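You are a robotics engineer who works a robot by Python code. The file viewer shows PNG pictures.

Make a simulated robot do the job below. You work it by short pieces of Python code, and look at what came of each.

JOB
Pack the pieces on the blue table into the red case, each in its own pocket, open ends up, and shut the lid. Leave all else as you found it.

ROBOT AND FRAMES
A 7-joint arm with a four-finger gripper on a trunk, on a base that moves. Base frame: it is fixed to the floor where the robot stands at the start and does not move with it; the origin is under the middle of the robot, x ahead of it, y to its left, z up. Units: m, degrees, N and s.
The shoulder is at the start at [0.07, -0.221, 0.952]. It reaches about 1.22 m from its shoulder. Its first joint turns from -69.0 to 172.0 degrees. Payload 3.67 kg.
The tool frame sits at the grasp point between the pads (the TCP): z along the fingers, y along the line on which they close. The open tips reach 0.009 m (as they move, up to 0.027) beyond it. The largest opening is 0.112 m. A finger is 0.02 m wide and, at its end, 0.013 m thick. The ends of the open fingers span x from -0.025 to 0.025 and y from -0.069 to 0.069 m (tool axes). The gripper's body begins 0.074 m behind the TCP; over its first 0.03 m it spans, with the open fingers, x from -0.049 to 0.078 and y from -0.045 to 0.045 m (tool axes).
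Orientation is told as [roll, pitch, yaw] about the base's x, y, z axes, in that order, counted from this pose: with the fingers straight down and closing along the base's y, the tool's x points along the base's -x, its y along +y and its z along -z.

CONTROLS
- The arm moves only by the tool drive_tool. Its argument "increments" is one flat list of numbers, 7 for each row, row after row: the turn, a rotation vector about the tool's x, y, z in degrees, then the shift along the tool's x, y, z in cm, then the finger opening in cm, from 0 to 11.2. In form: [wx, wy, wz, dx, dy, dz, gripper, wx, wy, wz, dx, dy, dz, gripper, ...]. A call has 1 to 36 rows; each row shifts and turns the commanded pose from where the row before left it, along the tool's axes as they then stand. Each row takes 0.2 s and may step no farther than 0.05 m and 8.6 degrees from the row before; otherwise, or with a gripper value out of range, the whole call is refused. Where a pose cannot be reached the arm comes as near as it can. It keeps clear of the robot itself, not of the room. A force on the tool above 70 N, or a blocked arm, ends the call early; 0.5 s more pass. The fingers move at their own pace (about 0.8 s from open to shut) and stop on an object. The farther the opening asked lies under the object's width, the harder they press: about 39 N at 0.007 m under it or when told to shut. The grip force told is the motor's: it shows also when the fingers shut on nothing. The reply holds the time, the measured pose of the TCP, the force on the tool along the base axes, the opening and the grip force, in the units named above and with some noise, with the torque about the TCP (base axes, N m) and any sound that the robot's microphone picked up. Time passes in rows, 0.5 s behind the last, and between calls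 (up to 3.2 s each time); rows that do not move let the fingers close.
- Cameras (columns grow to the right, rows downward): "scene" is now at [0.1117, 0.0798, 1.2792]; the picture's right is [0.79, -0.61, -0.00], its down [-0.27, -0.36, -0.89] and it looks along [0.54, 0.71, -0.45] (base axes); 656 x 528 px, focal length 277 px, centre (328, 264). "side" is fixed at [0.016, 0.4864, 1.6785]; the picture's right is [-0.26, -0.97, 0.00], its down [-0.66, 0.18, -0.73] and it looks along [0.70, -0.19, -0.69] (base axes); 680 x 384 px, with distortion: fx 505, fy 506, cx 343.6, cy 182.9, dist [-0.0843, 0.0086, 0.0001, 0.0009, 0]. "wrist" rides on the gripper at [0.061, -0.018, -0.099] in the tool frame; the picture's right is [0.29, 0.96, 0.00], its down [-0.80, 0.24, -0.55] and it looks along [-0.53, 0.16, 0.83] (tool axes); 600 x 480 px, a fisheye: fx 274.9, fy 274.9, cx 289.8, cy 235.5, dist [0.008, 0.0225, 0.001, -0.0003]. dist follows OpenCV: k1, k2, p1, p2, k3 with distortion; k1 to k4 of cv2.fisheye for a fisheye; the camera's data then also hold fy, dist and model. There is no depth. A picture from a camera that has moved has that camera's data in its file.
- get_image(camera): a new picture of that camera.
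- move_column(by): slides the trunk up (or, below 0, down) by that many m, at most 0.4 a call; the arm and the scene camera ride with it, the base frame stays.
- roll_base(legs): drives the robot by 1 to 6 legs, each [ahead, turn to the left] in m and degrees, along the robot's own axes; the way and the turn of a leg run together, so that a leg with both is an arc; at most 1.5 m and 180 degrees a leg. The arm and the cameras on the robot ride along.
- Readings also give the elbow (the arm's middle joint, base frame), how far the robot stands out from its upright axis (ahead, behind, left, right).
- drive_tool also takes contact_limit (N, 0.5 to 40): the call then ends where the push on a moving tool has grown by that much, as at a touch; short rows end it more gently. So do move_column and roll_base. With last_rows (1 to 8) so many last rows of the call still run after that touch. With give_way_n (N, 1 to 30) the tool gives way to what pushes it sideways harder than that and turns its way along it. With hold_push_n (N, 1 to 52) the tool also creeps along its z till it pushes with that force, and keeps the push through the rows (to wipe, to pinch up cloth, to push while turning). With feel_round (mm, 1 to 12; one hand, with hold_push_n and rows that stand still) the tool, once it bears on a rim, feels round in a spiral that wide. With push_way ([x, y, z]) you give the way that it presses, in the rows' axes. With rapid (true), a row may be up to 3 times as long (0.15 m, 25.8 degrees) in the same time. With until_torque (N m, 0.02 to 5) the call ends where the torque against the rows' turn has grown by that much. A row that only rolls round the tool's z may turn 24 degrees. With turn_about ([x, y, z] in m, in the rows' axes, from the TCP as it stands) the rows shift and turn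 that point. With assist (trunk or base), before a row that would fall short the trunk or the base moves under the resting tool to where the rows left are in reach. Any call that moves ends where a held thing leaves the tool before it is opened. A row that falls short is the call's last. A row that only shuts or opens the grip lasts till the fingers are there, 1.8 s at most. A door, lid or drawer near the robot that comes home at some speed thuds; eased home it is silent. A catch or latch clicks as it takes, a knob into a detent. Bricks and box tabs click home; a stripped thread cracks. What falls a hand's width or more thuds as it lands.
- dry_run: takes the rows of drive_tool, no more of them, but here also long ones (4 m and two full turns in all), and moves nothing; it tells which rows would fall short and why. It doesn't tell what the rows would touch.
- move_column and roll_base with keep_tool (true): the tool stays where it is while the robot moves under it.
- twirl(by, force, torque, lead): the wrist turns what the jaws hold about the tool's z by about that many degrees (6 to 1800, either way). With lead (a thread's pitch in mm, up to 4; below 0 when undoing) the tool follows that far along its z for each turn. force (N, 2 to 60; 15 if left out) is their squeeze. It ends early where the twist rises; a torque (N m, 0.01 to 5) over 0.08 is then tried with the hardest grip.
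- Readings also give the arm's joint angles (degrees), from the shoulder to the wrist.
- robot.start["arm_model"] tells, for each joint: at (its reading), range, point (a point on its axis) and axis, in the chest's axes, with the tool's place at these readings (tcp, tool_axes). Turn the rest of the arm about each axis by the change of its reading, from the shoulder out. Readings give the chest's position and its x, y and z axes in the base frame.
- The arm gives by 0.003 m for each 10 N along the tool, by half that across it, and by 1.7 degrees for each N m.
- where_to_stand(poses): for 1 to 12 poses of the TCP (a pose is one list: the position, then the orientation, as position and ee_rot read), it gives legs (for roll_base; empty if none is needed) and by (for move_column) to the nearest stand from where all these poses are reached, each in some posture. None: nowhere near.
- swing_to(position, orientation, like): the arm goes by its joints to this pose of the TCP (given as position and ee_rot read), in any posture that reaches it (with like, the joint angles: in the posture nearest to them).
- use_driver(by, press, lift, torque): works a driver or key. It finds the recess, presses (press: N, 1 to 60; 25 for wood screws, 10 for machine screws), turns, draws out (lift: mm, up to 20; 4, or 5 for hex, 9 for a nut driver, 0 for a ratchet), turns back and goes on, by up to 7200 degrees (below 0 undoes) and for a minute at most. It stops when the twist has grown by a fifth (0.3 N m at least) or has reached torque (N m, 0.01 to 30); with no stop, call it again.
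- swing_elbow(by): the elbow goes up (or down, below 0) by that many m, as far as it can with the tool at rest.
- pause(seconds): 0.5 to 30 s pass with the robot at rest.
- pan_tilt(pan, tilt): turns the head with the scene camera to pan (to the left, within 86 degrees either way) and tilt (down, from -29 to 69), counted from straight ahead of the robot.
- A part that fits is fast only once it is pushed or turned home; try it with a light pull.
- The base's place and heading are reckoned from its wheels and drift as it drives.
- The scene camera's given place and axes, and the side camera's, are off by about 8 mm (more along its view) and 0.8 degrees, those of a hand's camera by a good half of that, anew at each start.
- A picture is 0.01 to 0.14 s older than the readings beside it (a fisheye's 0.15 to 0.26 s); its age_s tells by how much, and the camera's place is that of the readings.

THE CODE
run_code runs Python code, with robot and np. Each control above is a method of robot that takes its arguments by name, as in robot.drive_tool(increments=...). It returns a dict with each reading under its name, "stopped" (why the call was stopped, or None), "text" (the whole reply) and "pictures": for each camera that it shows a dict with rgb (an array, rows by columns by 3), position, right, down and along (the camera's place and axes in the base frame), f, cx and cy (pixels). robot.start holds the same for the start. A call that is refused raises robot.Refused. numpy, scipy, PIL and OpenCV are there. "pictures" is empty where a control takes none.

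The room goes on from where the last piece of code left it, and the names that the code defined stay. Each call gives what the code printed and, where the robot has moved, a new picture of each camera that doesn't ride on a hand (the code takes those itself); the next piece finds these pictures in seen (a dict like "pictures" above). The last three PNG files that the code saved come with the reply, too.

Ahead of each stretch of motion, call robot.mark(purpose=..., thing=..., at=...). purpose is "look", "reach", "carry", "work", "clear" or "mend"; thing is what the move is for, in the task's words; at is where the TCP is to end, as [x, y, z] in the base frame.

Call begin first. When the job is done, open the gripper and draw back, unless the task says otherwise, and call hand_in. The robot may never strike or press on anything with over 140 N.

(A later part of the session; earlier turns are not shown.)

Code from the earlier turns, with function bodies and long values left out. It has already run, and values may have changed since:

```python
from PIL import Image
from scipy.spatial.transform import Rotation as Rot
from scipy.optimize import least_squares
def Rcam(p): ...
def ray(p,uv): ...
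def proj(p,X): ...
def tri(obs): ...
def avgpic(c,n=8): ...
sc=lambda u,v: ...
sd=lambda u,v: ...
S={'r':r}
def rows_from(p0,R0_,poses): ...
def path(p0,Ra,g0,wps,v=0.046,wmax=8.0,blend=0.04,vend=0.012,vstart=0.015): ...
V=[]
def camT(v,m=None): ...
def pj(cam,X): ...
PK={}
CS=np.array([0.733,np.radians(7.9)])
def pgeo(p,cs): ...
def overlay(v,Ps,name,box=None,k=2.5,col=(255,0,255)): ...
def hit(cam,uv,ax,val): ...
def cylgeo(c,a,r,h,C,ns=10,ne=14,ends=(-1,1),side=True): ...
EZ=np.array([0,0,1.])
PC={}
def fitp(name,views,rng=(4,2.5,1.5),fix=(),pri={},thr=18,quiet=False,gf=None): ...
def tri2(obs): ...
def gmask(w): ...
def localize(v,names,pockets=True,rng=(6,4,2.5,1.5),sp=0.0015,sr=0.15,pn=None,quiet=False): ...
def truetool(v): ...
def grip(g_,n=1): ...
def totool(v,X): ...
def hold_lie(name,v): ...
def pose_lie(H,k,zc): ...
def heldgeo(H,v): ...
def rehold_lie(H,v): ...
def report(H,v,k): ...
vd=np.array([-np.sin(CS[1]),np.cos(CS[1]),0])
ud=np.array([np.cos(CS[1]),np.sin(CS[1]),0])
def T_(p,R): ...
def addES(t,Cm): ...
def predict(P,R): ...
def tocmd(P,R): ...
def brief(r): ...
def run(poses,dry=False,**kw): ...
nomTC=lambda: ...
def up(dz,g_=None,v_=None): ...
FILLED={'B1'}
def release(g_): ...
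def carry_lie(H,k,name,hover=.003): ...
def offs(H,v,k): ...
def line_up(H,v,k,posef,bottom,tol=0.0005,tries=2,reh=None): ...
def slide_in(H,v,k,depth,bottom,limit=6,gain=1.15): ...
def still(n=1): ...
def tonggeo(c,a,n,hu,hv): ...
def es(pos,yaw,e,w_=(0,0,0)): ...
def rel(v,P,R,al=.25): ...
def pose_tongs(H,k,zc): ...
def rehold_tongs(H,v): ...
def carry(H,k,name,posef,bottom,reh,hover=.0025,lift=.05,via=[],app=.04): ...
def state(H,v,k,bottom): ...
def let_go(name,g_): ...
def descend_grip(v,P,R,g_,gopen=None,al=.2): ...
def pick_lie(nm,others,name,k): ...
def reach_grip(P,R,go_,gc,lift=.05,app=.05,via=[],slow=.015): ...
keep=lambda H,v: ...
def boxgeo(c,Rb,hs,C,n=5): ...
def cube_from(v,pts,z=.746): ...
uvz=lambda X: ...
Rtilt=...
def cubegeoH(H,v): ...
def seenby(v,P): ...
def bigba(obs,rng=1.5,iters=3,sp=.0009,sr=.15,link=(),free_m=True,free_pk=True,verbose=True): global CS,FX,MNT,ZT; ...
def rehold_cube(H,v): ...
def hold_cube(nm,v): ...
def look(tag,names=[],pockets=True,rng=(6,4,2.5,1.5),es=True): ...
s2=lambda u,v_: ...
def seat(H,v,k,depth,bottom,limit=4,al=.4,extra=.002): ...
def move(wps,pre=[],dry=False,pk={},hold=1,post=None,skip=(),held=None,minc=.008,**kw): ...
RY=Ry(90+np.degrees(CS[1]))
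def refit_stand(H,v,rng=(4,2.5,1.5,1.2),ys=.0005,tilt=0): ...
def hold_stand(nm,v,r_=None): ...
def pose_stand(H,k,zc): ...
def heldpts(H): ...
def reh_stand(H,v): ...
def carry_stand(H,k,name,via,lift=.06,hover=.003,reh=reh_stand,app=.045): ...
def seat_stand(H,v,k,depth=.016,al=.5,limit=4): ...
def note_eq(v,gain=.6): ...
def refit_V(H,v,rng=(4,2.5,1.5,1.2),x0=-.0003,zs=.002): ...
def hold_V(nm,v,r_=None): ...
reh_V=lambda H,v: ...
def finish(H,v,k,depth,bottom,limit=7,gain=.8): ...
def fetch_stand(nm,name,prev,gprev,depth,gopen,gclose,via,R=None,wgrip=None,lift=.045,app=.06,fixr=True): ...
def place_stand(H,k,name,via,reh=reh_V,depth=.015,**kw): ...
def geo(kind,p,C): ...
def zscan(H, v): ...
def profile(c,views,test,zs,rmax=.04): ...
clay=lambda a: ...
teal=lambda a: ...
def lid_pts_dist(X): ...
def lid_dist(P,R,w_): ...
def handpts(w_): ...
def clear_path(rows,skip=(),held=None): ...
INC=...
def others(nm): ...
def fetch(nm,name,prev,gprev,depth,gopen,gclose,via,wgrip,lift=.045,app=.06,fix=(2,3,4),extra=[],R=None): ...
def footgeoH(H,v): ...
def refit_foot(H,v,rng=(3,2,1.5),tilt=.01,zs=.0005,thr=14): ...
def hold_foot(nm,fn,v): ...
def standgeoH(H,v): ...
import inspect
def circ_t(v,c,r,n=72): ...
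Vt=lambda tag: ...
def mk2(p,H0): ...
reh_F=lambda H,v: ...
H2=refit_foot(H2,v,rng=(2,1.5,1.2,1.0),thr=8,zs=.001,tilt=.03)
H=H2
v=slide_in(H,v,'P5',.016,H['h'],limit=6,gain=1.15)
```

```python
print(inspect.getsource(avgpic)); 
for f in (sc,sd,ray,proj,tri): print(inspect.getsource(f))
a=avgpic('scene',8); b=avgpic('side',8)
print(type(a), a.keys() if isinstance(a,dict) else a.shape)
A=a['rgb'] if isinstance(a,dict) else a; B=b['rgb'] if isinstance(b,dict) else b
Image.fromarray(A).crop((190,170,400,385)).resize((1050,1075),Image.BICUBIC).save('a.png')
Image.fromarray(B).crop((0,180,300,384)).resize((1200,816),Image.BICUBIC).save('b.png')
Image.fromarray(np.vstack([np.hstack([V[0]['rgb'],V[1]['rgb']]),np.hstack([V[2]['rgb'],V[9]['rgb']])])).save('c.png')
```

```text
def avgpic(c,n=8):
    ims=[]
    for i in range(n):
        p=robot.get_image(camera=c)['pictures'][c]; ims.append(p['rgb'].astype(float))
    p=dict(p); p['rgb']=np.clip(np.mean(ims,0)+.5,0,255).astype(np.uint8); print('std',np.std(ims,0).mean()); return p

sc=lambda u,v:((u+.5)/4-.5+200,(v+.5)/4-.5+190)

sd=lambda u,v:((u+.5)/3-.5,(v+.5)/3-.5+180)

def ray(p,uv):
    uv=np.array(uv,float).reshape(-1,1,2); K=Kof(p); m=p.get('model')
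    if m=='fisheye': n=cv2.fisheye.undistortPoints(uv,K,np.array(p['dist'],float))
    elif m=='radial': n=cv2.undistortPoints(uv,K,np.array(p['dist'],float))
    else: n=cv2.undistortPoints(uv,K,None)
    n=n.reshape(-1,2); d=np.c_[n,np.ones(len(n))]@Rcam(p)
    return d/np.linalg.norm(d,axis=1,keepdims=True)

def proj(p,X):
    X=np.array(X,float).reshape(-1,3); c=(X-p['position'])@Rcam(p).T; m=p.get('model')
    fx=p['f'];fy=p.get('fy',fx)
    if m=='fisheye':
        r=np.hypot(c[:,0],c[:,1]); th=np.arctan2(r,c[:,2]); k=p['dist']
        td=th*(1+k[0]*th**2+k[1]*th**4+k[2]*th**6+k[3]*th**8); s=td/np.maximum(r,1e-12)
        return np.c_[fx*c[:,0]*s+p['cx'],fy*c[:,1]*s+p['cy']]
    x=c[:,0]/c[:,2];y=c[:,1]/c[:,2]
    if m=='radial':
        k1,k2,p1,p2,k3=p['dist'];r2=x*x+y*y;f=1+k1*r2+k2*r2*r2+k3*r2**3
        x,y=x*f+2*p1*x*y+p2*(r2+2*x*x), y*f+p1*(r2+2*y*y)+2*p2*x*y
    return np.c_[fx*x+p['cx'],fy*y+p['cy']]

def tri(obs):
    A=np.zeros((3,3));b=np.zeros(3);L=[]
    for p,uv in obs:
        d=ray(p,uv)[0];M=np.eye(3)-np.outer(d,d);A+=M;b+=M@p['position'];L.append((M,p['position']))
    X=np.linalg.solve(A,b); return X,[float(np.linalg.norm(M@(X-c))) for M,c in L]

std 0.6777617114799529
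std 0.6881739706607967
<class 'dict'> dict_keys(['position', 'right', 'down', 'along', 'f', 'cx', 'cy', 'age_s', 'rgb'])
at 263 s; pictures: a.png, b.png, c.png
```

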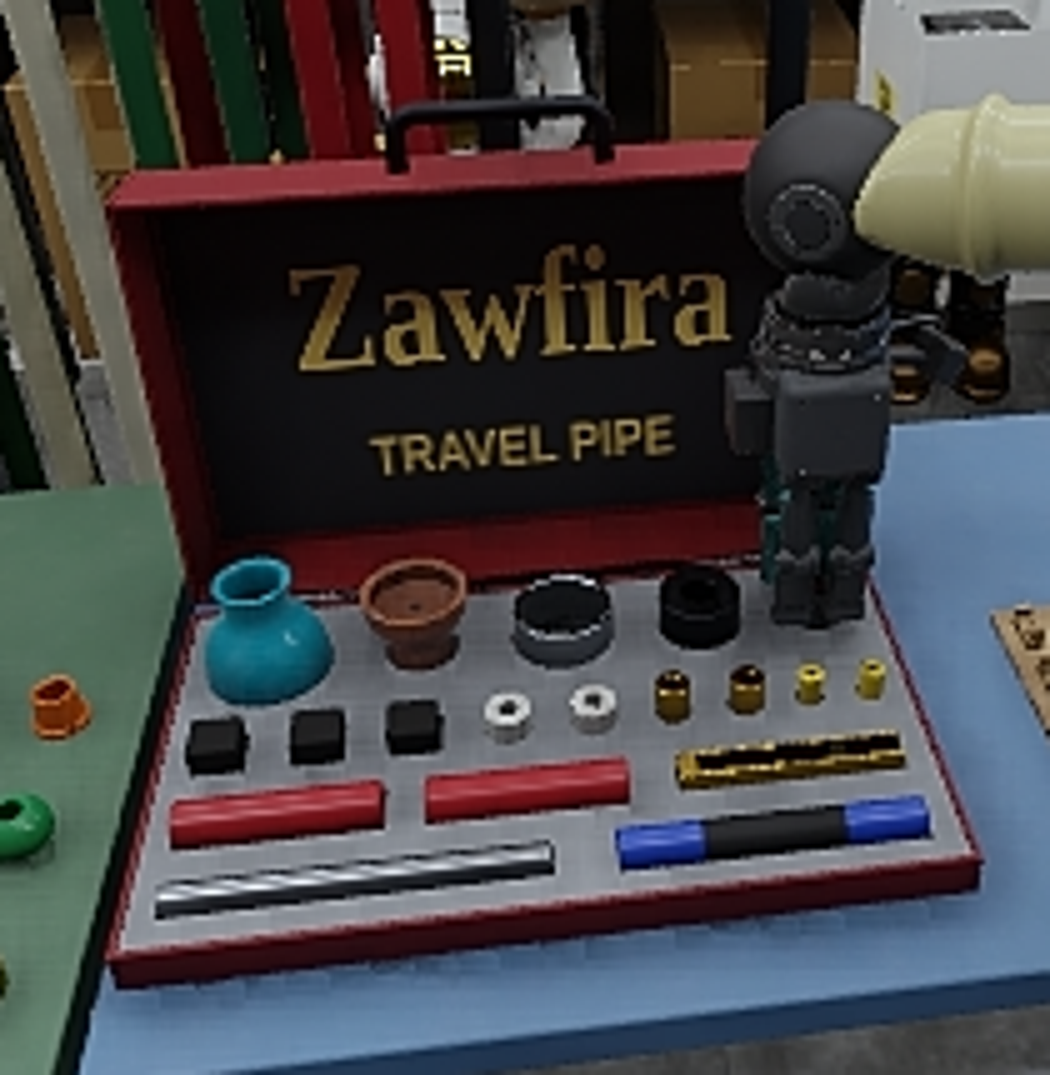

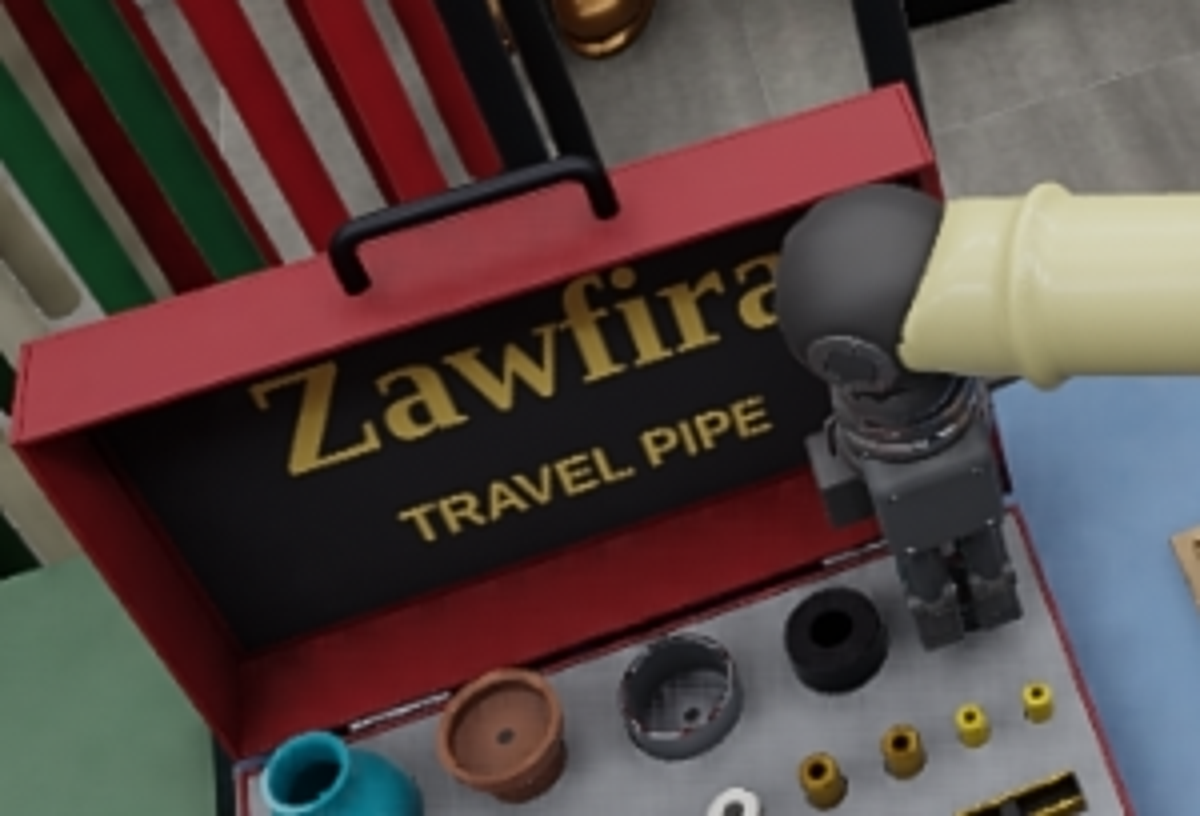

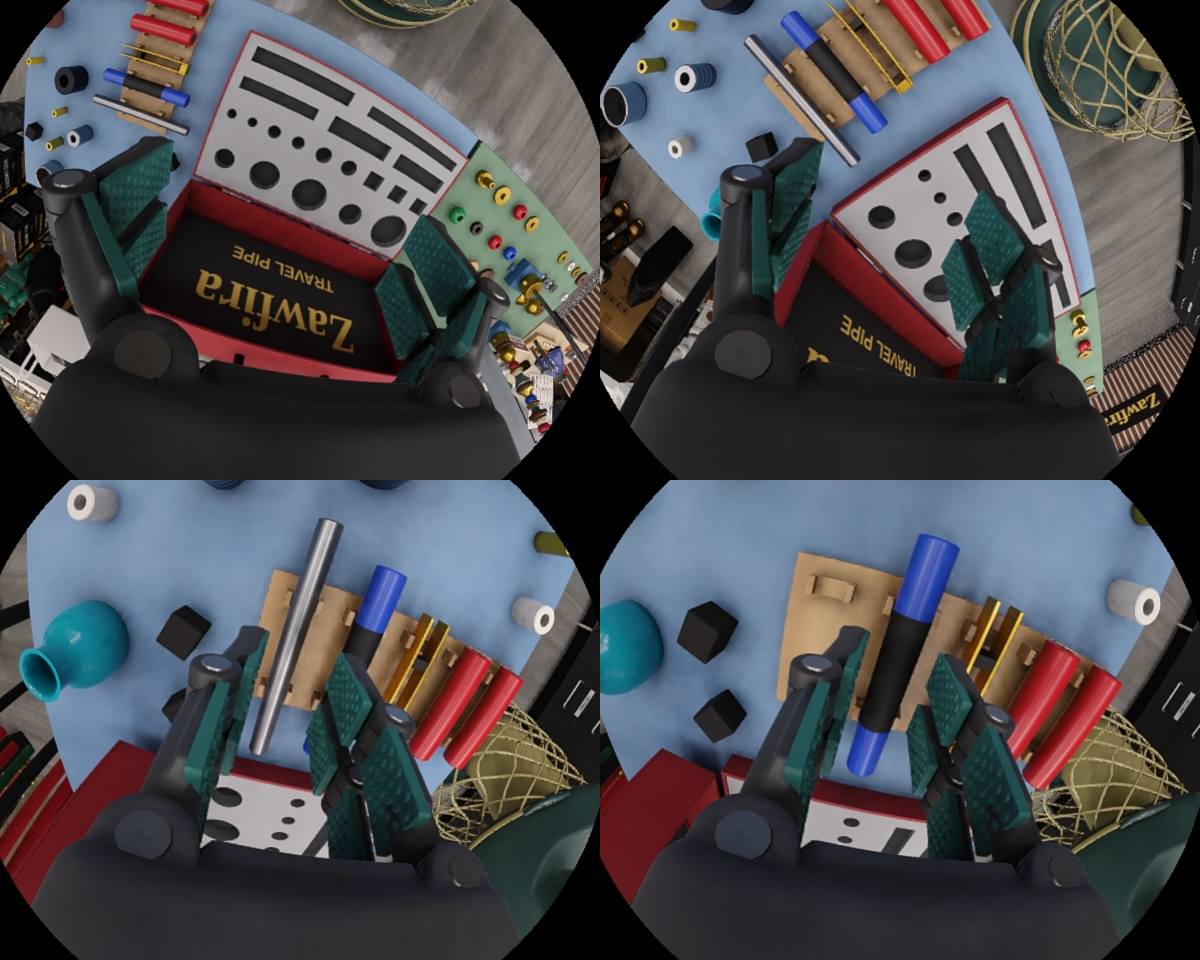

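```python
A_=lambda u,v:((u+.5)/5-.5+190,(v+.5)/5-.5+170); B_=lambda u,v:((u+.5)/4-.5,(v+.5)/4-.5+180)
W=lambda u,v_,z:np.r_[PK['s6'][:2]+ud[:2]*u/1000+vd[:2]*v_/1000,z/1000]
tops={k:INC[k][2] for k in INC}; print({k:(uvz(np.r_[PK[k][:2],0]),PK[k][2:]) for k in PK})
kp=lambda k,z:np.r_[PK[k][:2],z]
KA=[(kp('P1',.7998),A_(250,580)),(kp('P2',.785),A_(413,593)),(kp('P3',.763),A_(563,606)),(kp('P4',.7657),A_(700,585)),(kp('s1',.756),A_(507,708)),(kp('s2',.756),A_(594,697)),(kp('s3',.761),A_(672,679)),(kp('s4',.761),A_(746,675)),(W(-122,375,743),A_(110,957)),(W(-122,-25,743),A_(983,860)),(W(118,-25,743),A_(872,566))]
KB=[(kp('P1',.7998),B_(308,773)),(kp('P2',.785),B_(503,725)),(kp('P3',.763),B_(679,684)),(kp('P4',.7657),B_(832,630)),(kp('s3',.761),B_(820,770)),(kp('s4',.761),B_(901,741)),(W(118,-25,743),B_(1020,507)),(W(118,375,743),B_(238,768))]
def calib(p,K):
    def mk(x):
        R=Rcam(p)@Rot.from_rotvec(x[:3]).as_matrix(); return dict(p,right=R[0],down=R[1],along=R[2],position=np.array(p['position'])+x[3:])
    X=np.array([k[0] for k in K]); U=np.array([k[1] for k in K])
    s=least_squares(lambda x:np.r_[((proj(mk(x),X)-U)/.5).ravel(),x[:3]/.012,x[3:]/.008],np.zeros(6)); print(np.degrees(s.x[:3]),s.x[3:]*1000,np.round((proj(mk(s.x),X)-U).T,1)); return mk(s.x)
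ca=calib(a,KA); cb=calib(b,KB)
for n_,pa,pb in [('TL back',(130,172),(22,345)),('TL front',(107,207),(12,444)),('foot L',(399,168),(356,287)),('foot R',(604,156),(605,211)),('bar L',(420,111),(365,228)),('bar R',(585,103),(570,170))]:
    X,e=tri([(ca,A_(*pa)),(cb,B_(*pb))]); print(n_,uvz(X),np.round(np.array(e)*1000,1))
Image.fromarray(V[0]['rgb']).crop((120,160,420,400)).resize((1200,960),Image.BICUBIC).save('c.png')
```

```text
{'P1': (array([ 67.8, 325. ,   0. ]), array([0.0347])), 'P2': (array([ 69.9, 241. ,   0. ]), array([0.0203])), 'P3': (array([ 69.9, 162.1,   0. ]), array([0.0288])), 'P4': (array([69.9, 83.1,  0. ]), array([0.0243])), 'P5': (array([70. , 15.1,  0. ]), array([0.0163])), 's1': (array([ -0.1, 194.9,   0. ]), array([0.0129])), 's2': (array([ -0.1, 150. ,   0. ]), array([0.0129])), 's3': (array([ -0., 107.,   0.]), array([0.0101])), 's4': (array([-0., 68.,  0.]), array([0.0101])), 's5': (array([-0., 33.,  0.]), array([0.0075])), 's6': (array([0., 0., 0.]), array([0.0075])), 'c1': (array([ -0.2, 342.9,   0. ]), array([0.0139, 0.0139])), 'c2': (array([ -0.1, 292.9,   0. ]), array([0.0139, 0.014 ])), 'c3': (array([ -0.1, 242.9,   0. ]), array([0.014, 0.014])), 'A1': (array([-49.2, 307. ,   0. ]), array([0.0135, 0.051 ])), 'A2': (array([-49.1, 187. ,   0. ]), array([0.0135, 0.0509])), 'A3': (array([-49. ,  52.9,   0. ]), array([0.0094, 0.0589])), 'B1': (array([-93.2, 267.1,   0. ]), array([0.0089, 0.0909])), 'B2': (array([-93.1,  70.1,   0. ]), array([0.0114, 0.0759]))}
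[-0.2265  0.4564  0.4912] [ 2.9104 -7.7126 -8.5273] [[ 0.9  0.7 -0.1  0.2  0.1 -0.1  0.5  0.2 -0.8  0.  -1.6]
 [ 0.4 -1.   0.1  1.2 -0.3  0.3  0.9  0.4 -0.1  0.  -1.9]]
[ 0.61   -0.1491  0.6182] [ 4.1448  5.5195 -7.871 ] [[ 0.2 -0.6 -0.5  0.4  0.1 -0.2 -0.3  0.7]
 [-0.4 -1.1  0.6 -0.4  0.7  0.6 -0.5  0.6]]
TL back [202.8 376.2 981.1] [0.2 0.2]
TL front [143.8 375.5 985.5] [0.8 0.8]
foot L [173.5 231.6 986.8] [0.9 0.9]
foot R [174.9 122.2 987. ] [0.9 0.9]
bar L [ 177.2  217.7 1015.9] [1.1 1.1]
bar R [ 176.9  130.5 1015.9] [0.4 0.4]
at 263 s; pictures: c.png
```

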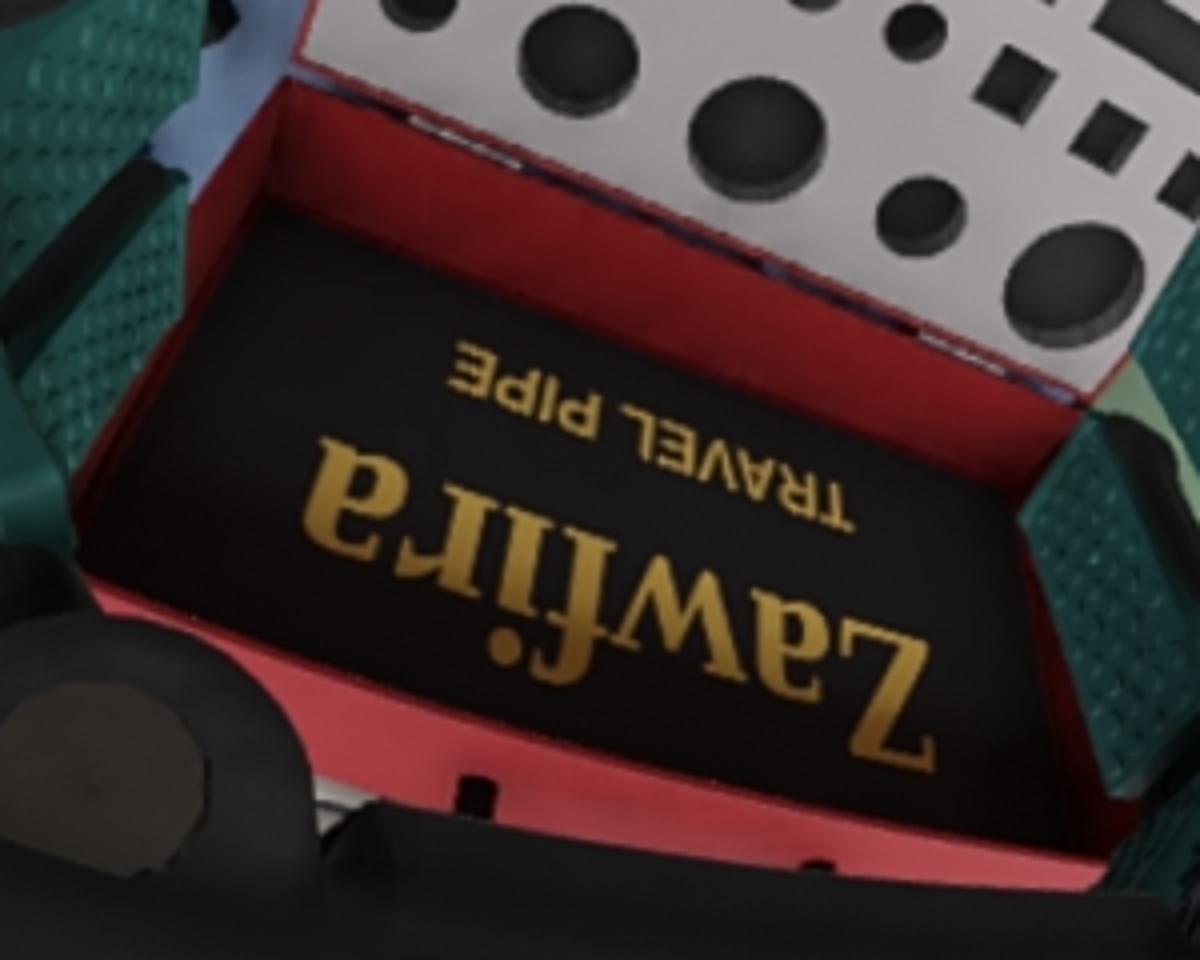

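```python
print({k:PC[k] for k in PC if k in ('blue','steel','red1','red2','tongs')})
tags=['over s6','in s5','over s4','over P4','in P5','over s1']
Image.fromarray(np.vstack([np.hstack([Vt(t)['rgb'] for t in tags[:3]]),np.hstack([Vt(t)['rgb'] for t in tags[3:]])])).save('c.png')
```

```text
{'steel': ('lie', array([0.5962, 0.3783, 0.7391, 0.008 , 0.0895, 0.142 ])), 'blue': ('lie', array([0.5514, 0.3716, 0.7404, 0.0103, 0.0745, 0.1455])), 'red1': ('lie', array([0.4622, 0.3586, 0.7429, 0.0121, 0.0495, 0.1451])), 'red2': ('lie', array([0.4173, 0.3521, 0.7424, 0.0121, 0.0495, 0.1527])), 'tongs': ('tongs', array([0.5069, 0.3652, 0.7463, 0.0081, 0.0578, 0.1455]))}
at 263 s; pictures: c.png
```

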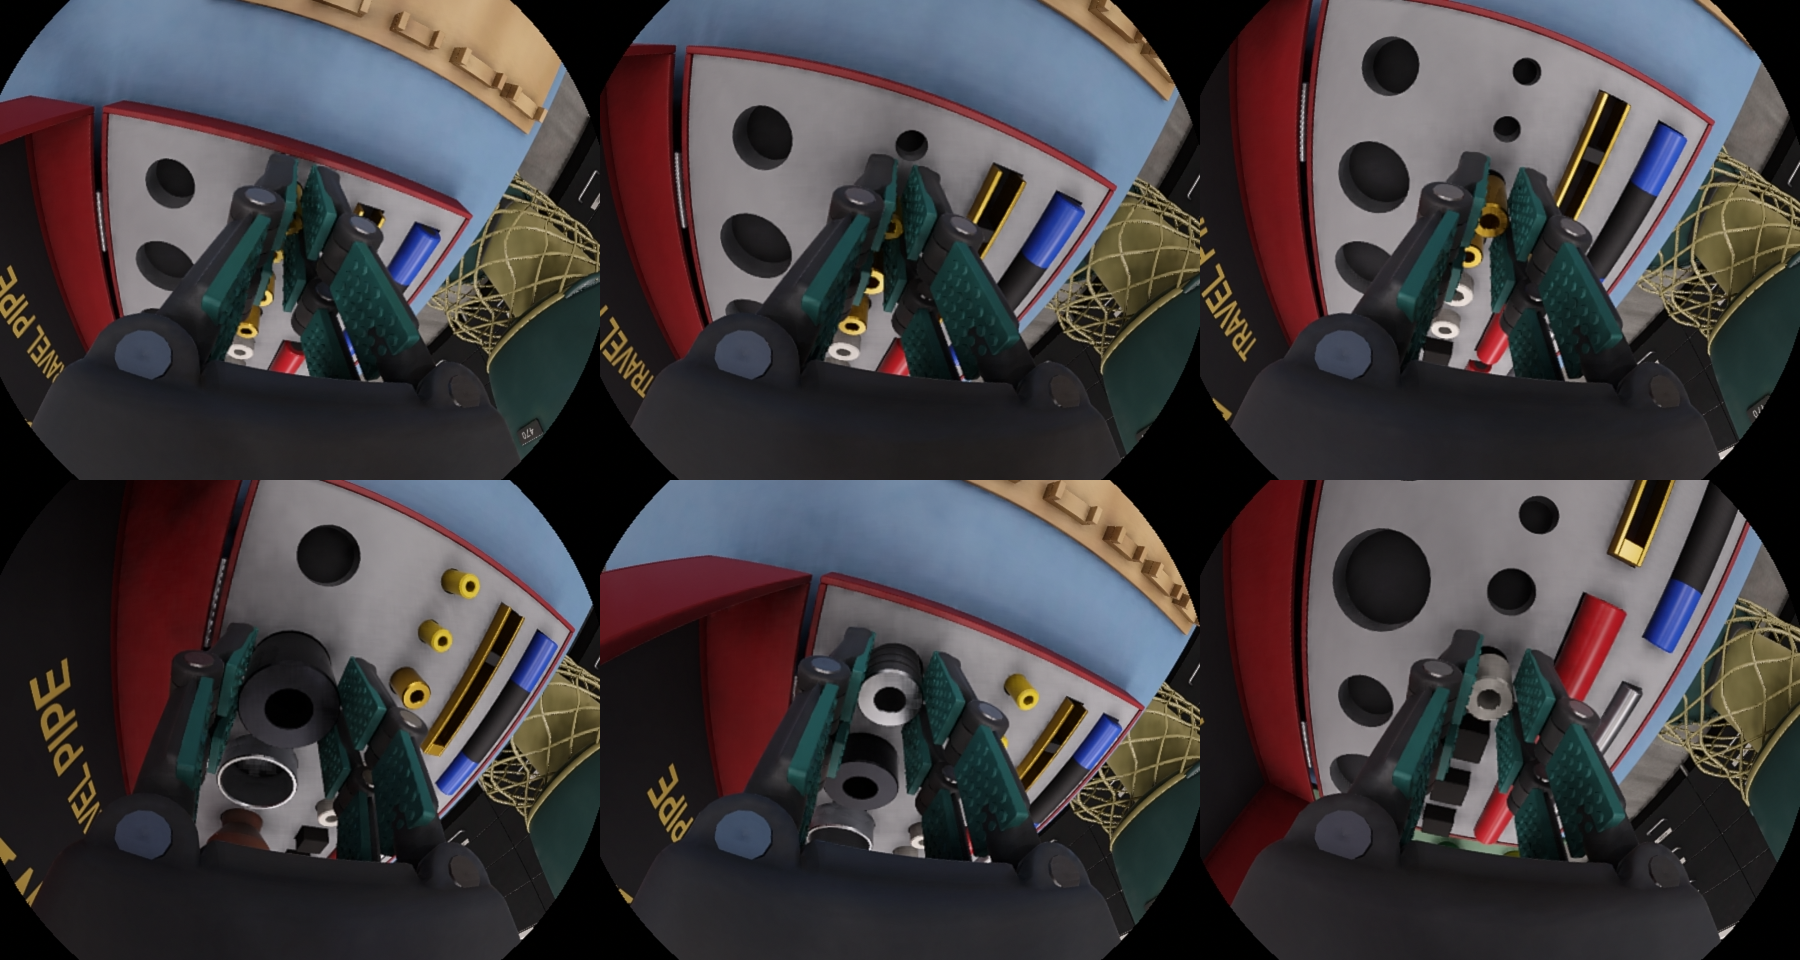

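```python
def liefit(c0,r,h,tags,rng=(4,2.5,1.5,1.2),ends=(-1,1),fixr=True,thr=12):
    vs=[Vt(t) for t in tags]
    def gf(p,C):
        a_=vd+p[3]*ud+p[4]*EZ; a_=a_/np.linalg.norm(a_); return cylgeo(p[:3],a_,p[5],h,C,ns=14,ends=ends)
    PC['_h']=('x',np.r_[c0,0,0,r]); p=fitp('_h',vs,rng=rng,thr=thr,gf=gf,fix=(5,) if fixr else (),pri={1:(c0[1],.002)}); del PC['_h']
    print('  ->',uvz(p[:3]),'slopes',p[3:5],'r',p[5]); return p,gf
tg=['over s6','in s5','over s4','over P4','over s1','over s2','over s3','in P4']
for z0 in (.737,.741,.745):
    p,gf=liefit(np.r_[PK['B2'][:2],z0],.0103,.0745,tg)
p,gf=liefit(np.r_[PK['B2'][:2],.741],.0103,.0745,tg)
ims=[]
for t in ['over s4','over P4','over s1','in s5']:
    vv=Vt(t); P=gf(p,camT(vv)[1])[0]; uv=pj(camT(vv),P); c=np.clip(uv.mean(0).astype(int),[100,100],[500,380]); overlay(vv,[P],'t.png',(c[0]-100,c[1]-100,c[0]+100,c[1]+100),3); ims.append(np.array(Image.open('t.png')))
Image.fromarray(np.vstack([np.hstack(ims[:2]),np.hstack(ims[2:])])).save('t.png')
# hinge pin ends
obs1=[('over s6',(99.5,193)),('in s5',(77,153)),('over s4',(106,84)),('over P4',(226,79))]
obs2=[('over s6',(103.5,250)),('in s5',(83,227)),('over s4',(102,160)),('over P4',(206,164))]
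for ob in (obs1,obs2): print(uvz(tri2([(Vt(t),uv) for t,uv in ob])))
```

```text
_h [420.8 569.2 739.    3.7   3.9  10.3] [(7, 0.24), (8, 0.99), (20, 0.37), (17, 0.23), (6, 0.04), (9, 0.14), (18, 0.35), (16, 0.37)]
  -> [-92.5  69.2 739. ] slopes [0.0037 0.0039] r 0.0103
_h [421.  570.7 745.8  -4.9  -5.6  10.3] [(15, 0.3), (18, 0.19), (29, 0.29), (25, 0.27), (33, 0.34), (41, 0.3), (35, 0.31), (24, 0.48)]
  -> [-92.1  70.6 745.8] slopes [-0.0049 -0.0056] r 0.0103
_h [421.3 570.7 746.2  -3.4  -3.6  10.3] [(14, 0.22), (18, 0.2), (29, 0.26), (33, 0.51), (33, 0.28), (39, 0.26), (33, 0.27), (25, 0.36)]
  -> [-91.8  70.6 746.2] slopes [-0.0034 -0.0036] r 0.0103
_h [421.  570.7 745.8  -4.9  -5.6  10.3] [(15, 0.3), (18, 0.19), (29, 0.29), (25, 0.27), (33, 0.34), (41, 0.3), (35, 0.31), (24, 0.48)]
  -> [-92.1  70.6 745.8] slopes [-0.0049 -0.0056] r 0.0103
[118.5  31.  746.5]
[119.5  79.1 746.9]
at 263 s; pictures: t.png
```

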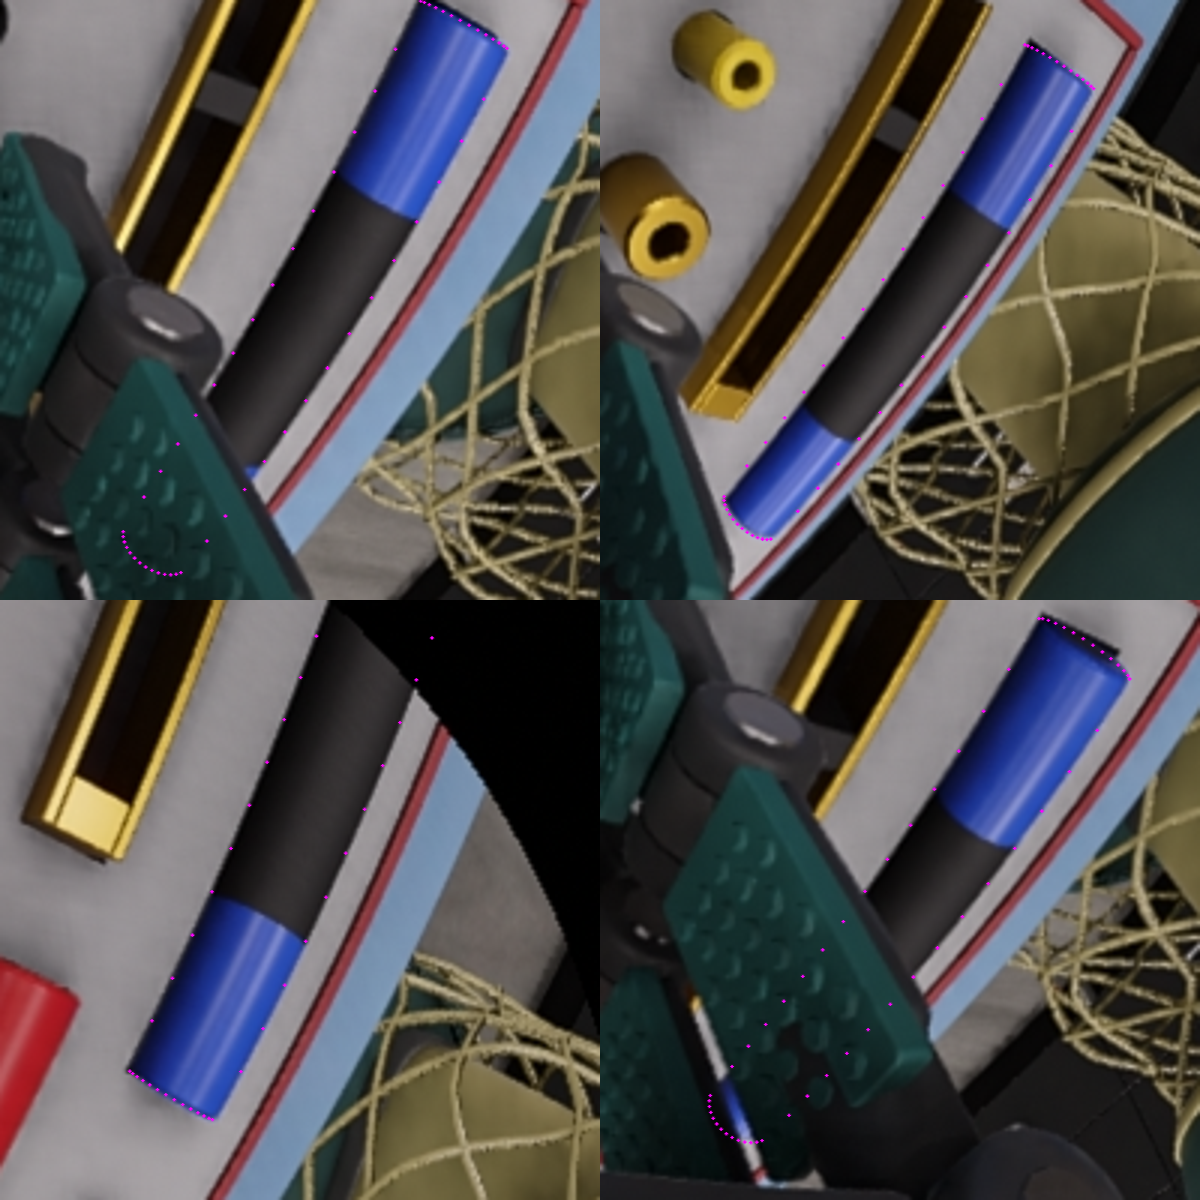

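```python
tg2=['over s1','over s2','over c1','in c1','over c2','in c2','over c3','in c3','over P1','over P2','in P2','over P3']
for k,r_,h_ in (('A1',.0121,.0495),('A2',.0121,.0495),('B1',.008,.0895)):
    for z0 in (.742,.747): print(k,end=' '); liefit(np.r_[PK[k][:2],z0],r_,h_,tg2)
ims=[]
def slotrect(k,z):
    c=np.r_[PK[k][:2],z]; a_,b_=PK[k][2:4]; t=np.linspace(-1,1,15)[:,None]; t2=np.linspace(-1,1,5)[:,None]
    return np.vstack([c+s*a_*ud+t*b_*vd for s in(-1,1)]+[c+s*b_*vd+t2*a_*ud for s in(-1,1)])
for t in ['over B1','in B1 b','over B2']:
    vv=Vt(t); P=slotrect('B2',CS[0]); uv=pj(camT(vv),P); print(t,uv.min(0),uv.max(0))
vv=dict(Vt('in B1 b')); vv['rgb']=np.clip((vv['rgb']/255.)**.5*255,0,255).astype(np.uint8)
Image.fromarray(np.hstack([np.clip((Vt(t)['rgb']/255.)**.5*255,0,255).astype(np.uint8) for t in ['over B1','over B2','in B2']])).save('c.png')
```

```text
A1 _h [431.4 809.8 746.6 -12.6 -23.4  12.1] [(25, 0.32), (16, 0.22), (34, 0.39), (33, 0.15), (13, 0.44), (7, 0.21), (13, 0.57), (13, 0.38), (38, 0.24)]
  -> [-47.3 305.7 746.6] slopes [-0.0126 -0.0234] r 0.0121
A1 _h [431.5 809.8 746.7 -11.3 -22.8  12.1] [(25, 0.36), (16, 0.18), (34, 0.35), (33, 0.17), (13, 0.39), (9, 0.25), (13, 0.43), (13, 0.5), (38, 0.23)]
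  -> [-47.2 305.7 746.7] slopes [-0.0113 -0.0228] r 0.0121
A2 _h [449.4 692.8 748.5   2.8   4.9  12.1] [(8, 0.13), (4, 0.36), (13, 0.43), (14, 0.36), (23, 0.16), (21, 0.28), (21, 0.12), (21, 0.25), (37, 0.25), (42, 0.26), (41, 0.23), (19, 0.22)]
  -> [-46.4 187.3 748.5] slopes [0.0028 0.0049] r 0.0121
A2 _h [446.6 691.4 745.5   3.2   3.9  12.1] [(22, 0.59), (6, 0.48), (11, 0.58), (13, 0.42), (36, 0.36), (35, 0.5), (41, 0.44), (41, 0.63), (30, 0.57), (52, 0.56), (52, 0.3), (18, 0.33)]
  -> [-49.3 186.4 745.5] slopes [0.0032 0.0039] r 0.0121
B1 _h [391.3 764.5 743.7 -10.7  -9.    8. ] [(16, 0.33), (26, 0.12), (27, 0.21), (33, 0.2), (34, 0.16), (22, 0.17), (21, 0.19), (54, 0.42), (24, 0.28), (17, 0.13), (11, 0.14)]
  -> [-93.5 266.7 743.7] slopes [-0.0107 -0.009 ] r 0.008
B1 _h [391.3 764.5 743.7 -10.6  -8.9   8. ] [(16, 0.33), (26, 0.12), (27, 0.21), (33, 0.2), (34, 0.16), (22, 0.17), (21, 0.19), (54, 0.42), (24, 0.29), (17, 0.13), (11, 0.14)]
  -> [-93.5 266.7 743.7] slopes [-0.0106 -0.0089] r 0.008
over B1 [ 352.4015 -245.6367] [472.6874 -22.9919]
in B1 b [ 352.2221 -263.4848] [481.0564 -26.8881]
over B2 [240.0237  46.3518] [361.3316 295.6143]
at 263 s; pictures: c.png
```

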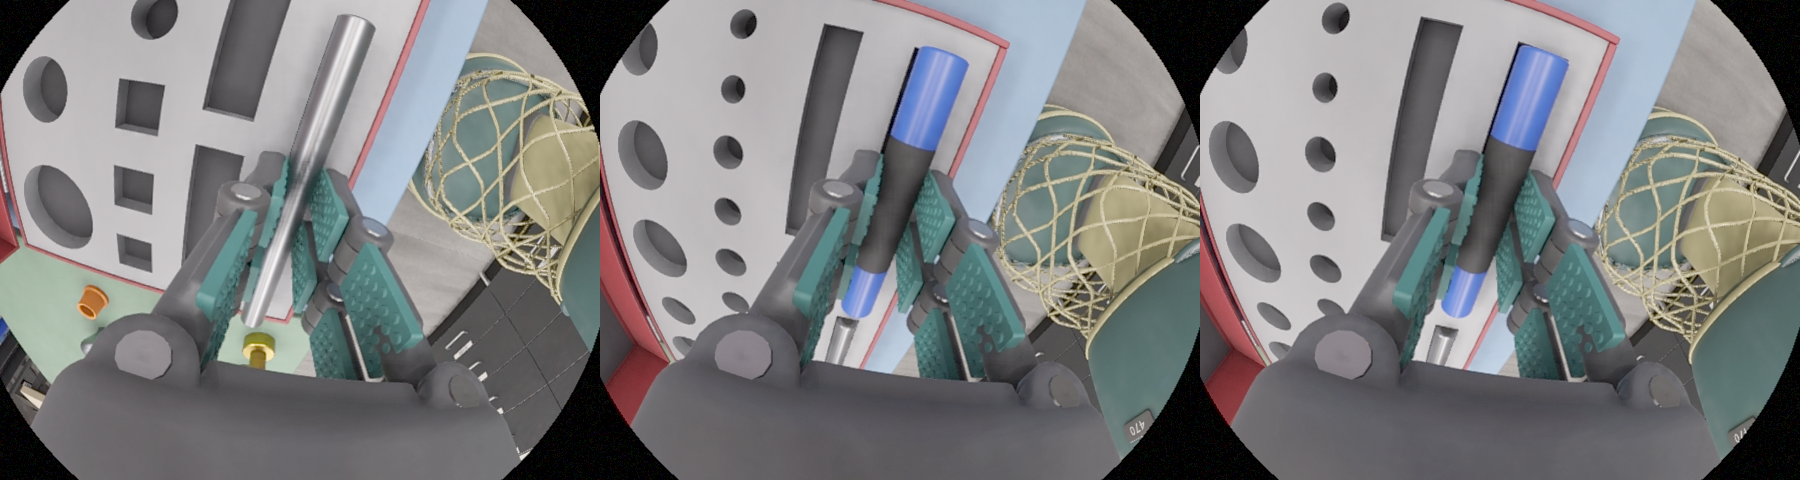

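```python
def zoomat(tags,X,half=30,k=7,pts=None):
    ims=[]
    for t in tags:
        vv=dict(Vt(t)); vv['rgb']=np.clip((vv['rgb']/255.)**.65*255,0,255).astype(np.uint8); uv=pj(camT(vv),X[None])[0]; c=np.round(uv).astype(int); print(t,'box origin',c-half)
        overlay(vv,[pts] if pts is not None else [],'t.png',(c[0]-half,c[1]-half,c[0]+half,c[1]+half),k,col=(0,255,0)); ims.append(np.array(Image.open('t.png')))
    n=(len(ims)+1)//2; ims+=[ims[0]*0]*(2*n-len(ims)); Image.fromarray(np.vstack([np.hstack(ims[:n]),np.hstack(ims[n:])])).save('t.png')
zoomat(['over s6','in s5','over P5','in P5','pre blue','pre cube1'],W(118,-25,745),pts=np.array([W(117,-25,744),W(121.2,-25,748.6)]))
```

```text
over s6 box origin [71 76]
in s5 box origin [54 15]
over P5 box origin [198  62]
in P5 box origin [190  65]
pre blue box origin [ 90 261]
pre cube1 box origin [291 219]
at 263 s; pictures: t.png
```

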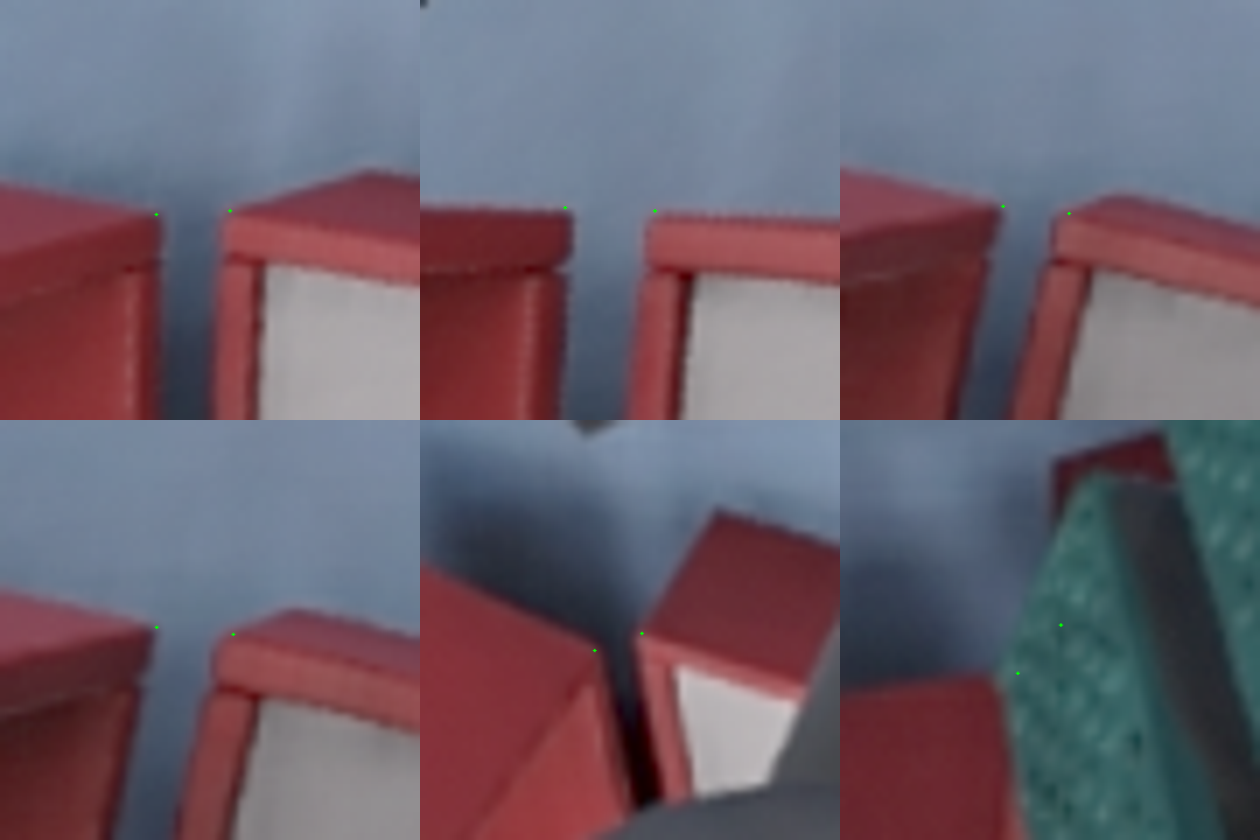

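```python
org={'over s6':((71,76),(0,0)),'in s5':((54,15),(420,0)),'over P5':((198,62),(840,0)),'in P5':((190,65),(0,420)),'pre blue':((90,261),(420,420))}
cv7=lambda t,u,v:((u-org[t][1][0]+.5)/7-.5+org[t][0][0],(v-org[t][1][1]+.5)/7-.5+org[t][0][1])
base_c={'over s6':(222,217),'in s5':(646,215),'over P5':(1056,216),'in P5':(216,643),'pre blue':(638,637)}
lid_c={'over s6':(162,213),'in s5':(573,211),'over P5':(1002,207),'in P5':(155,628),'pre blue':(595,650)}
for nm,d in (('base',base_c),('lid',lid_c)):
    X=tri2([(Vt(t),cv7(t,*uv)) for t,uv in d.items()]); print(nm,uvz(X),[np.round(pj(camT(Vt(t)),X[None])[0]-cv7(t,*uv),1) for t,uv in d.items()])
am=robot.start['arm_model']; print(am)
print(S['r']['text'])
```

```text
base [117.7 -24.4 744.2] [array([-0.1, -0. ]), array([-0.3,  0.5]), array([0.2, 0.3]), array([ 0.6, -0.4]), array([-0.3, -0.2])]
lid [121.2 -24.8 748.1] [array([-0.4,  0.3]), array([-0.5, -0.1]), array([0.2, 0.1]), array([0.3, 0.1]), array([ 0.2, -0.3])]
{'at': [141.21, 7.81, -5.93, 65.73, -2.38, -74.87, -8.9], 'range': [[-66.0, 170.0], [-23.0, 147.0], [-147.0, 147.0], [2.0, 144.0], [-164.0, 164.0], [-115.0, 115.0], [-172.0, 172.0]], 'point': [[0.0698, -0.1358, 0.0001], [0.0698, -0.2211, 0.0002], [0.1666, -0.2423, 0.1207], [0.4205, -0.2954, 0.3787], [0.5761, -0.3213, 0.374], [0.8875, -0.3701, 0.289], [0.8875, -0.3701, 0.234]], 'axis': [[0.0, -1.0, 0.0004], [0.7796, -0.0002, -0.6263], [0.6204, -0.1356, 0.7724], [0.1653, 0.9854, 0.0403], [0.9539, -0.1493, -0.2603], [-0.1547, -0.988, -0.0003], [0.0008, 0.0001, -1.0]], 'slides': [False, False, False, False, False, False, False], 'tcp': [0.8877, -0.37, 0.0675], 'tool_axes': [[-1.0, 0.0, -0.0008], [0.0, 1.0, 0.0001], [0.0008, 0.0001, -1.0]]}
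time: 263.1
position: [0.5905, 0.541, 0.7828]
ee_rot: [0.0, 0.0, 98.4]
contact_force: [0.2, -2.5, 1.9]
moment: [-0.04, -0.02, -0.01]
width: 0.0292
gripper_force: 22.6
joint angles: [120.9, 62.4, 57.2, 110.3, -78.7, -80.8, -30.1]
elbow: [0.3819, 0.1151, 1.0727]
joints allow a turn about the tool's z of: [200.0, -140.0]
trunk travel left (down, up): [-0.401, 0.439]
robot x, y, heading: [-0.183, 0.5826, 25.5]
stands out: [0.742, 0.28, 0.3, 0.763]
chest position: [-0.1863, 0.5865, 0.9536]
chest axes: [[0.9037, 0.4281, 0.0], [-0.4281, 0.9037, 0.0008], [0.0003, -0.0007, 1.0]]
head pan, tilt: [-24.1, 34.0]
at 263 s; pictures: none, as the robot has not moved
```

```python
HG=W(120.5,176,745); B0=W(177,176,1016); TH0=95.4
RV=lambda a_:Rot.from_rotvec(-np.radians(a_)*vd).as_matrix()
def lidpose(phi,t,B=None,cb_=np.array([0,0,.015]),R0=None):
    B=B0 if B is None else B; R=RV(t)@(RY if R0 is None else R0); return HG+RV(phi)@(B-HG)-R@cb_,R
for tend in (30,40,50,60):
    P0,_=lidpose(0,0)
    rows=[(S['C'][0]+[0,0,.06],RY,.05),(W(70,140,1040),RY,.05),(P0+[0,0,.04],RY,.05),(P0,RY,.05)]+[(*lidpose(TH0*s,tend*s),.01) for s in np.linspace(0,1,17)[1:]]
    Pe,Re=lidpose(TH0,tend); rows+=[(Pe-Re[:,2]*.03,Re,.03),(Pe-Re[:,2]*.04+[0,0,.1],Re,.03)]
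    r=robot.dry_run(increments=rows_from(*S['C'],rows)); print(tend,r['text'][:900]); print()
q=np.array(S['r']['joint angles'])
```

```text
30 would fall short: row 19, 20, 21, 22 (row 19: joint 4 at its end (1 is at the shoulder); short by 0.029 m and 2.0 degrees; the last pose is in reach with the trunk moved by -0.05 m; with assist the robot looks for a place from which the rows are in reach)

40 would fall short: row 17, 18, 19, 20, 21, 22 (row 17: joint 4 at its end (1 is at the shoulder); short by 0.006 m and 1.0 degrees; the last pose is in reach with the trunk moved by -0.1 m; with assist the robot looks for a place from which the rows are in reach)

50 would fall short: row 16, 17, 18, 19, 20, 21, 22 (row 16: joint 4 at its end (1 is at the shoulder); short by 0.005 m and 1.0 degrees; the last pose is in reach with the trunk moved by -0.2 m; with assist the robot looks for a place from which the rows are in reach)

60 would fall short: row 16, 17, 18, 19, 20, 21, 22 (row 16: joint 4 at its end (1 is at the shoulder); short by 0.027 m and 3.0 degrees; the last pose is in reach with the trunk moved by -0.25 m; with assist the robot looks for a place from which the rows are in reach)

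at 263 s; pictures: scene, side
```

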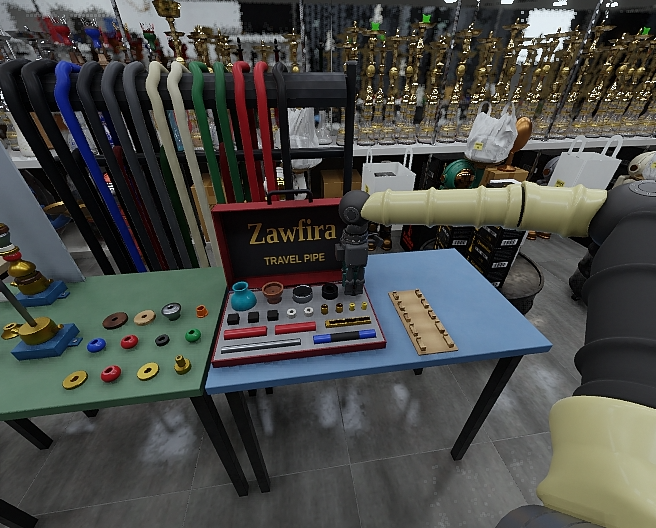

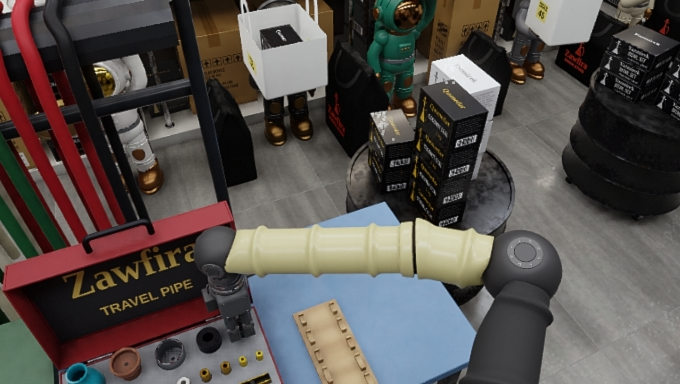

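```python
HG=W(120.5,190,745); B0=W(177,190,1016); CB=np.array([0,0,.012])
for tend in (15,20,25):
    P0,_=lidpose(0,0,cb_=CB)
    rows=[(S['C'][0]+[0,0,.06],RY,.05),(W(70,140,1040),RY,.05),(P0+[0,0,.04],RY,.05),(P0,RY,.05)]+[(*lidpose(TH0*s,tend*s,cb_=CB),.01) for s in np.linspace(0,1,17)[1:]]
    Pe,Re=lidpose(TH0+1,tend,cb_=CB); rows+=[(Pe,Re,.01),(Pe-Re[:,2]*.03,Re,.02),(Pe-Re[:,2]*.04+[0,0,.1],Re,.03)]
    r=robot.dry_run(increments=rows_from(*S['C'],rows)); print(tend,r['text'][:400])
INC.pop('P5',None)
wp=lambda:[up(.04),(W(62,95,960),RY,.044),(W(82,165,1062),RY,.044),(W(135,188,1080),RY,.044),(W(177,190,1066),RY,.044),(P0,RY,.044,.012)]
g0=S['g']; S['g']=.044; move(wp(),dry=True); S['g']=g0
```

```text
15 every row is in reach
20 every row is in reach
25 would fall short: row 20, 21, 22, 23 (row 20: joint 4 at its end (1 is at the shoulder); short by 0.018 m and 1.0 degrees; another posture of the arm reaches the last pose; with assist the robot looks for a place from which the rows are in reach)
   clearance mm {'lid': 6, 'P4': 22}
15 rows: every row is in reach
at 263 s; pictures: scene, side
```

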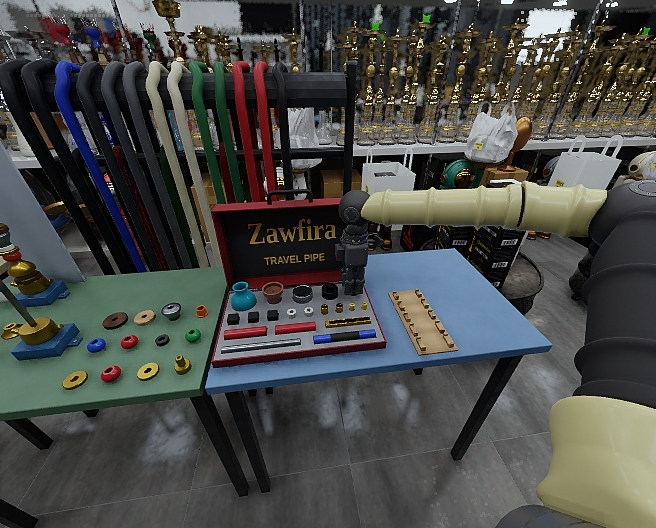

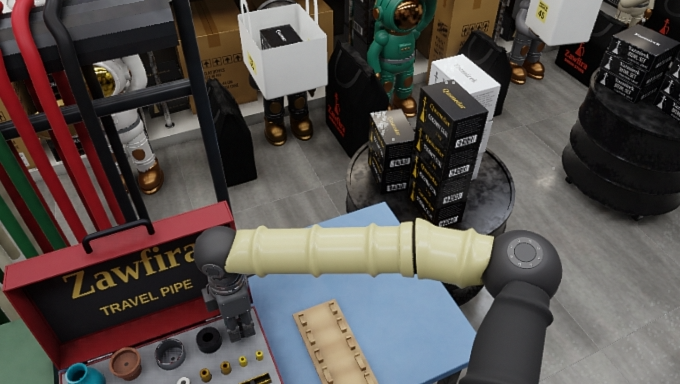

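```python
LA=np.radians(5.4)
def lid_pts_dist(X):
    u=(X[:,:2]-PK['s6'][:2])@ud[:2]-.1212; v_=(X[:,:2]-PK['s6'][:2])@vd[:2]; z=X[:,2]-.7481
    Q=np.c_[u*np.sin(LA)+z*np.cos(LA),u*np.cos(LA)-z*np.sin(LA),v_]; best=9
    for lo,hi in [((0,0,-.025),(.241,.062,-.019)),((0,0,.369),(.241,.062,.375)),((0,0,-.025),(.005,.062,.375)),((.235,0,-.025),(.241,.062,.375)),((0,.052,-.025),(.241,.062,.375)),((.24,.025,.115),(.277,.036,.238))]:
        best=min(best,np.linalg.norm(np.maximum(np.maximum(np.array(lo)-Q,Q-np.array(hi)),0),axis=1).min())
    return best
wp=lambda:[up(.04),(W(62,95,960),RY,.044),(W(82,165,1062),RY,.044),(W(135,188,1082),RY,.044),(W(177,190,1068),RY,.044,.03),(P0,RY,.044,.012)]
W_=[w_[1:] if isinstance(w_[0],str) else (*tocmd(w_[0],w_[1]),*w_[2:]) for w_ in wp()]
rows=path(*S['C'],.044,W_,vend=.003)
for P,R,g_ in rows: print(uvz(P),round(lid_pts_dist(P+predict(P,R)[0]+handpts(g_)@R.T)*1000))
```

```text
[ 70.2  18.6 800.5] 17
[ 69.3  25.9 832.9] 24
[ 66.8  46.6 870.8] 30
[ 64.3  67.8 909.2] 32
[ 62.7  89.3 947.4] 37
[ 65.8 112.6 984.5] 36
[  72.7  137.1 1020.3] 34
[  83.5  161.5 1054.8] 46
[ 114.5  180.3 1074.7] 33
[ 144.2  188.7 1077.6] 29
[ 166.3  190.2 1069.5] 22
[ 173.9  190.6 1059.3] 18
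[ 175.8  190.7 1048. ] 16
[ 175.8  190.7 1036.6] 16
[ 175.8  190.7 1028. ] 13
at 263 s; pictures: none, as the robot has not moved
```

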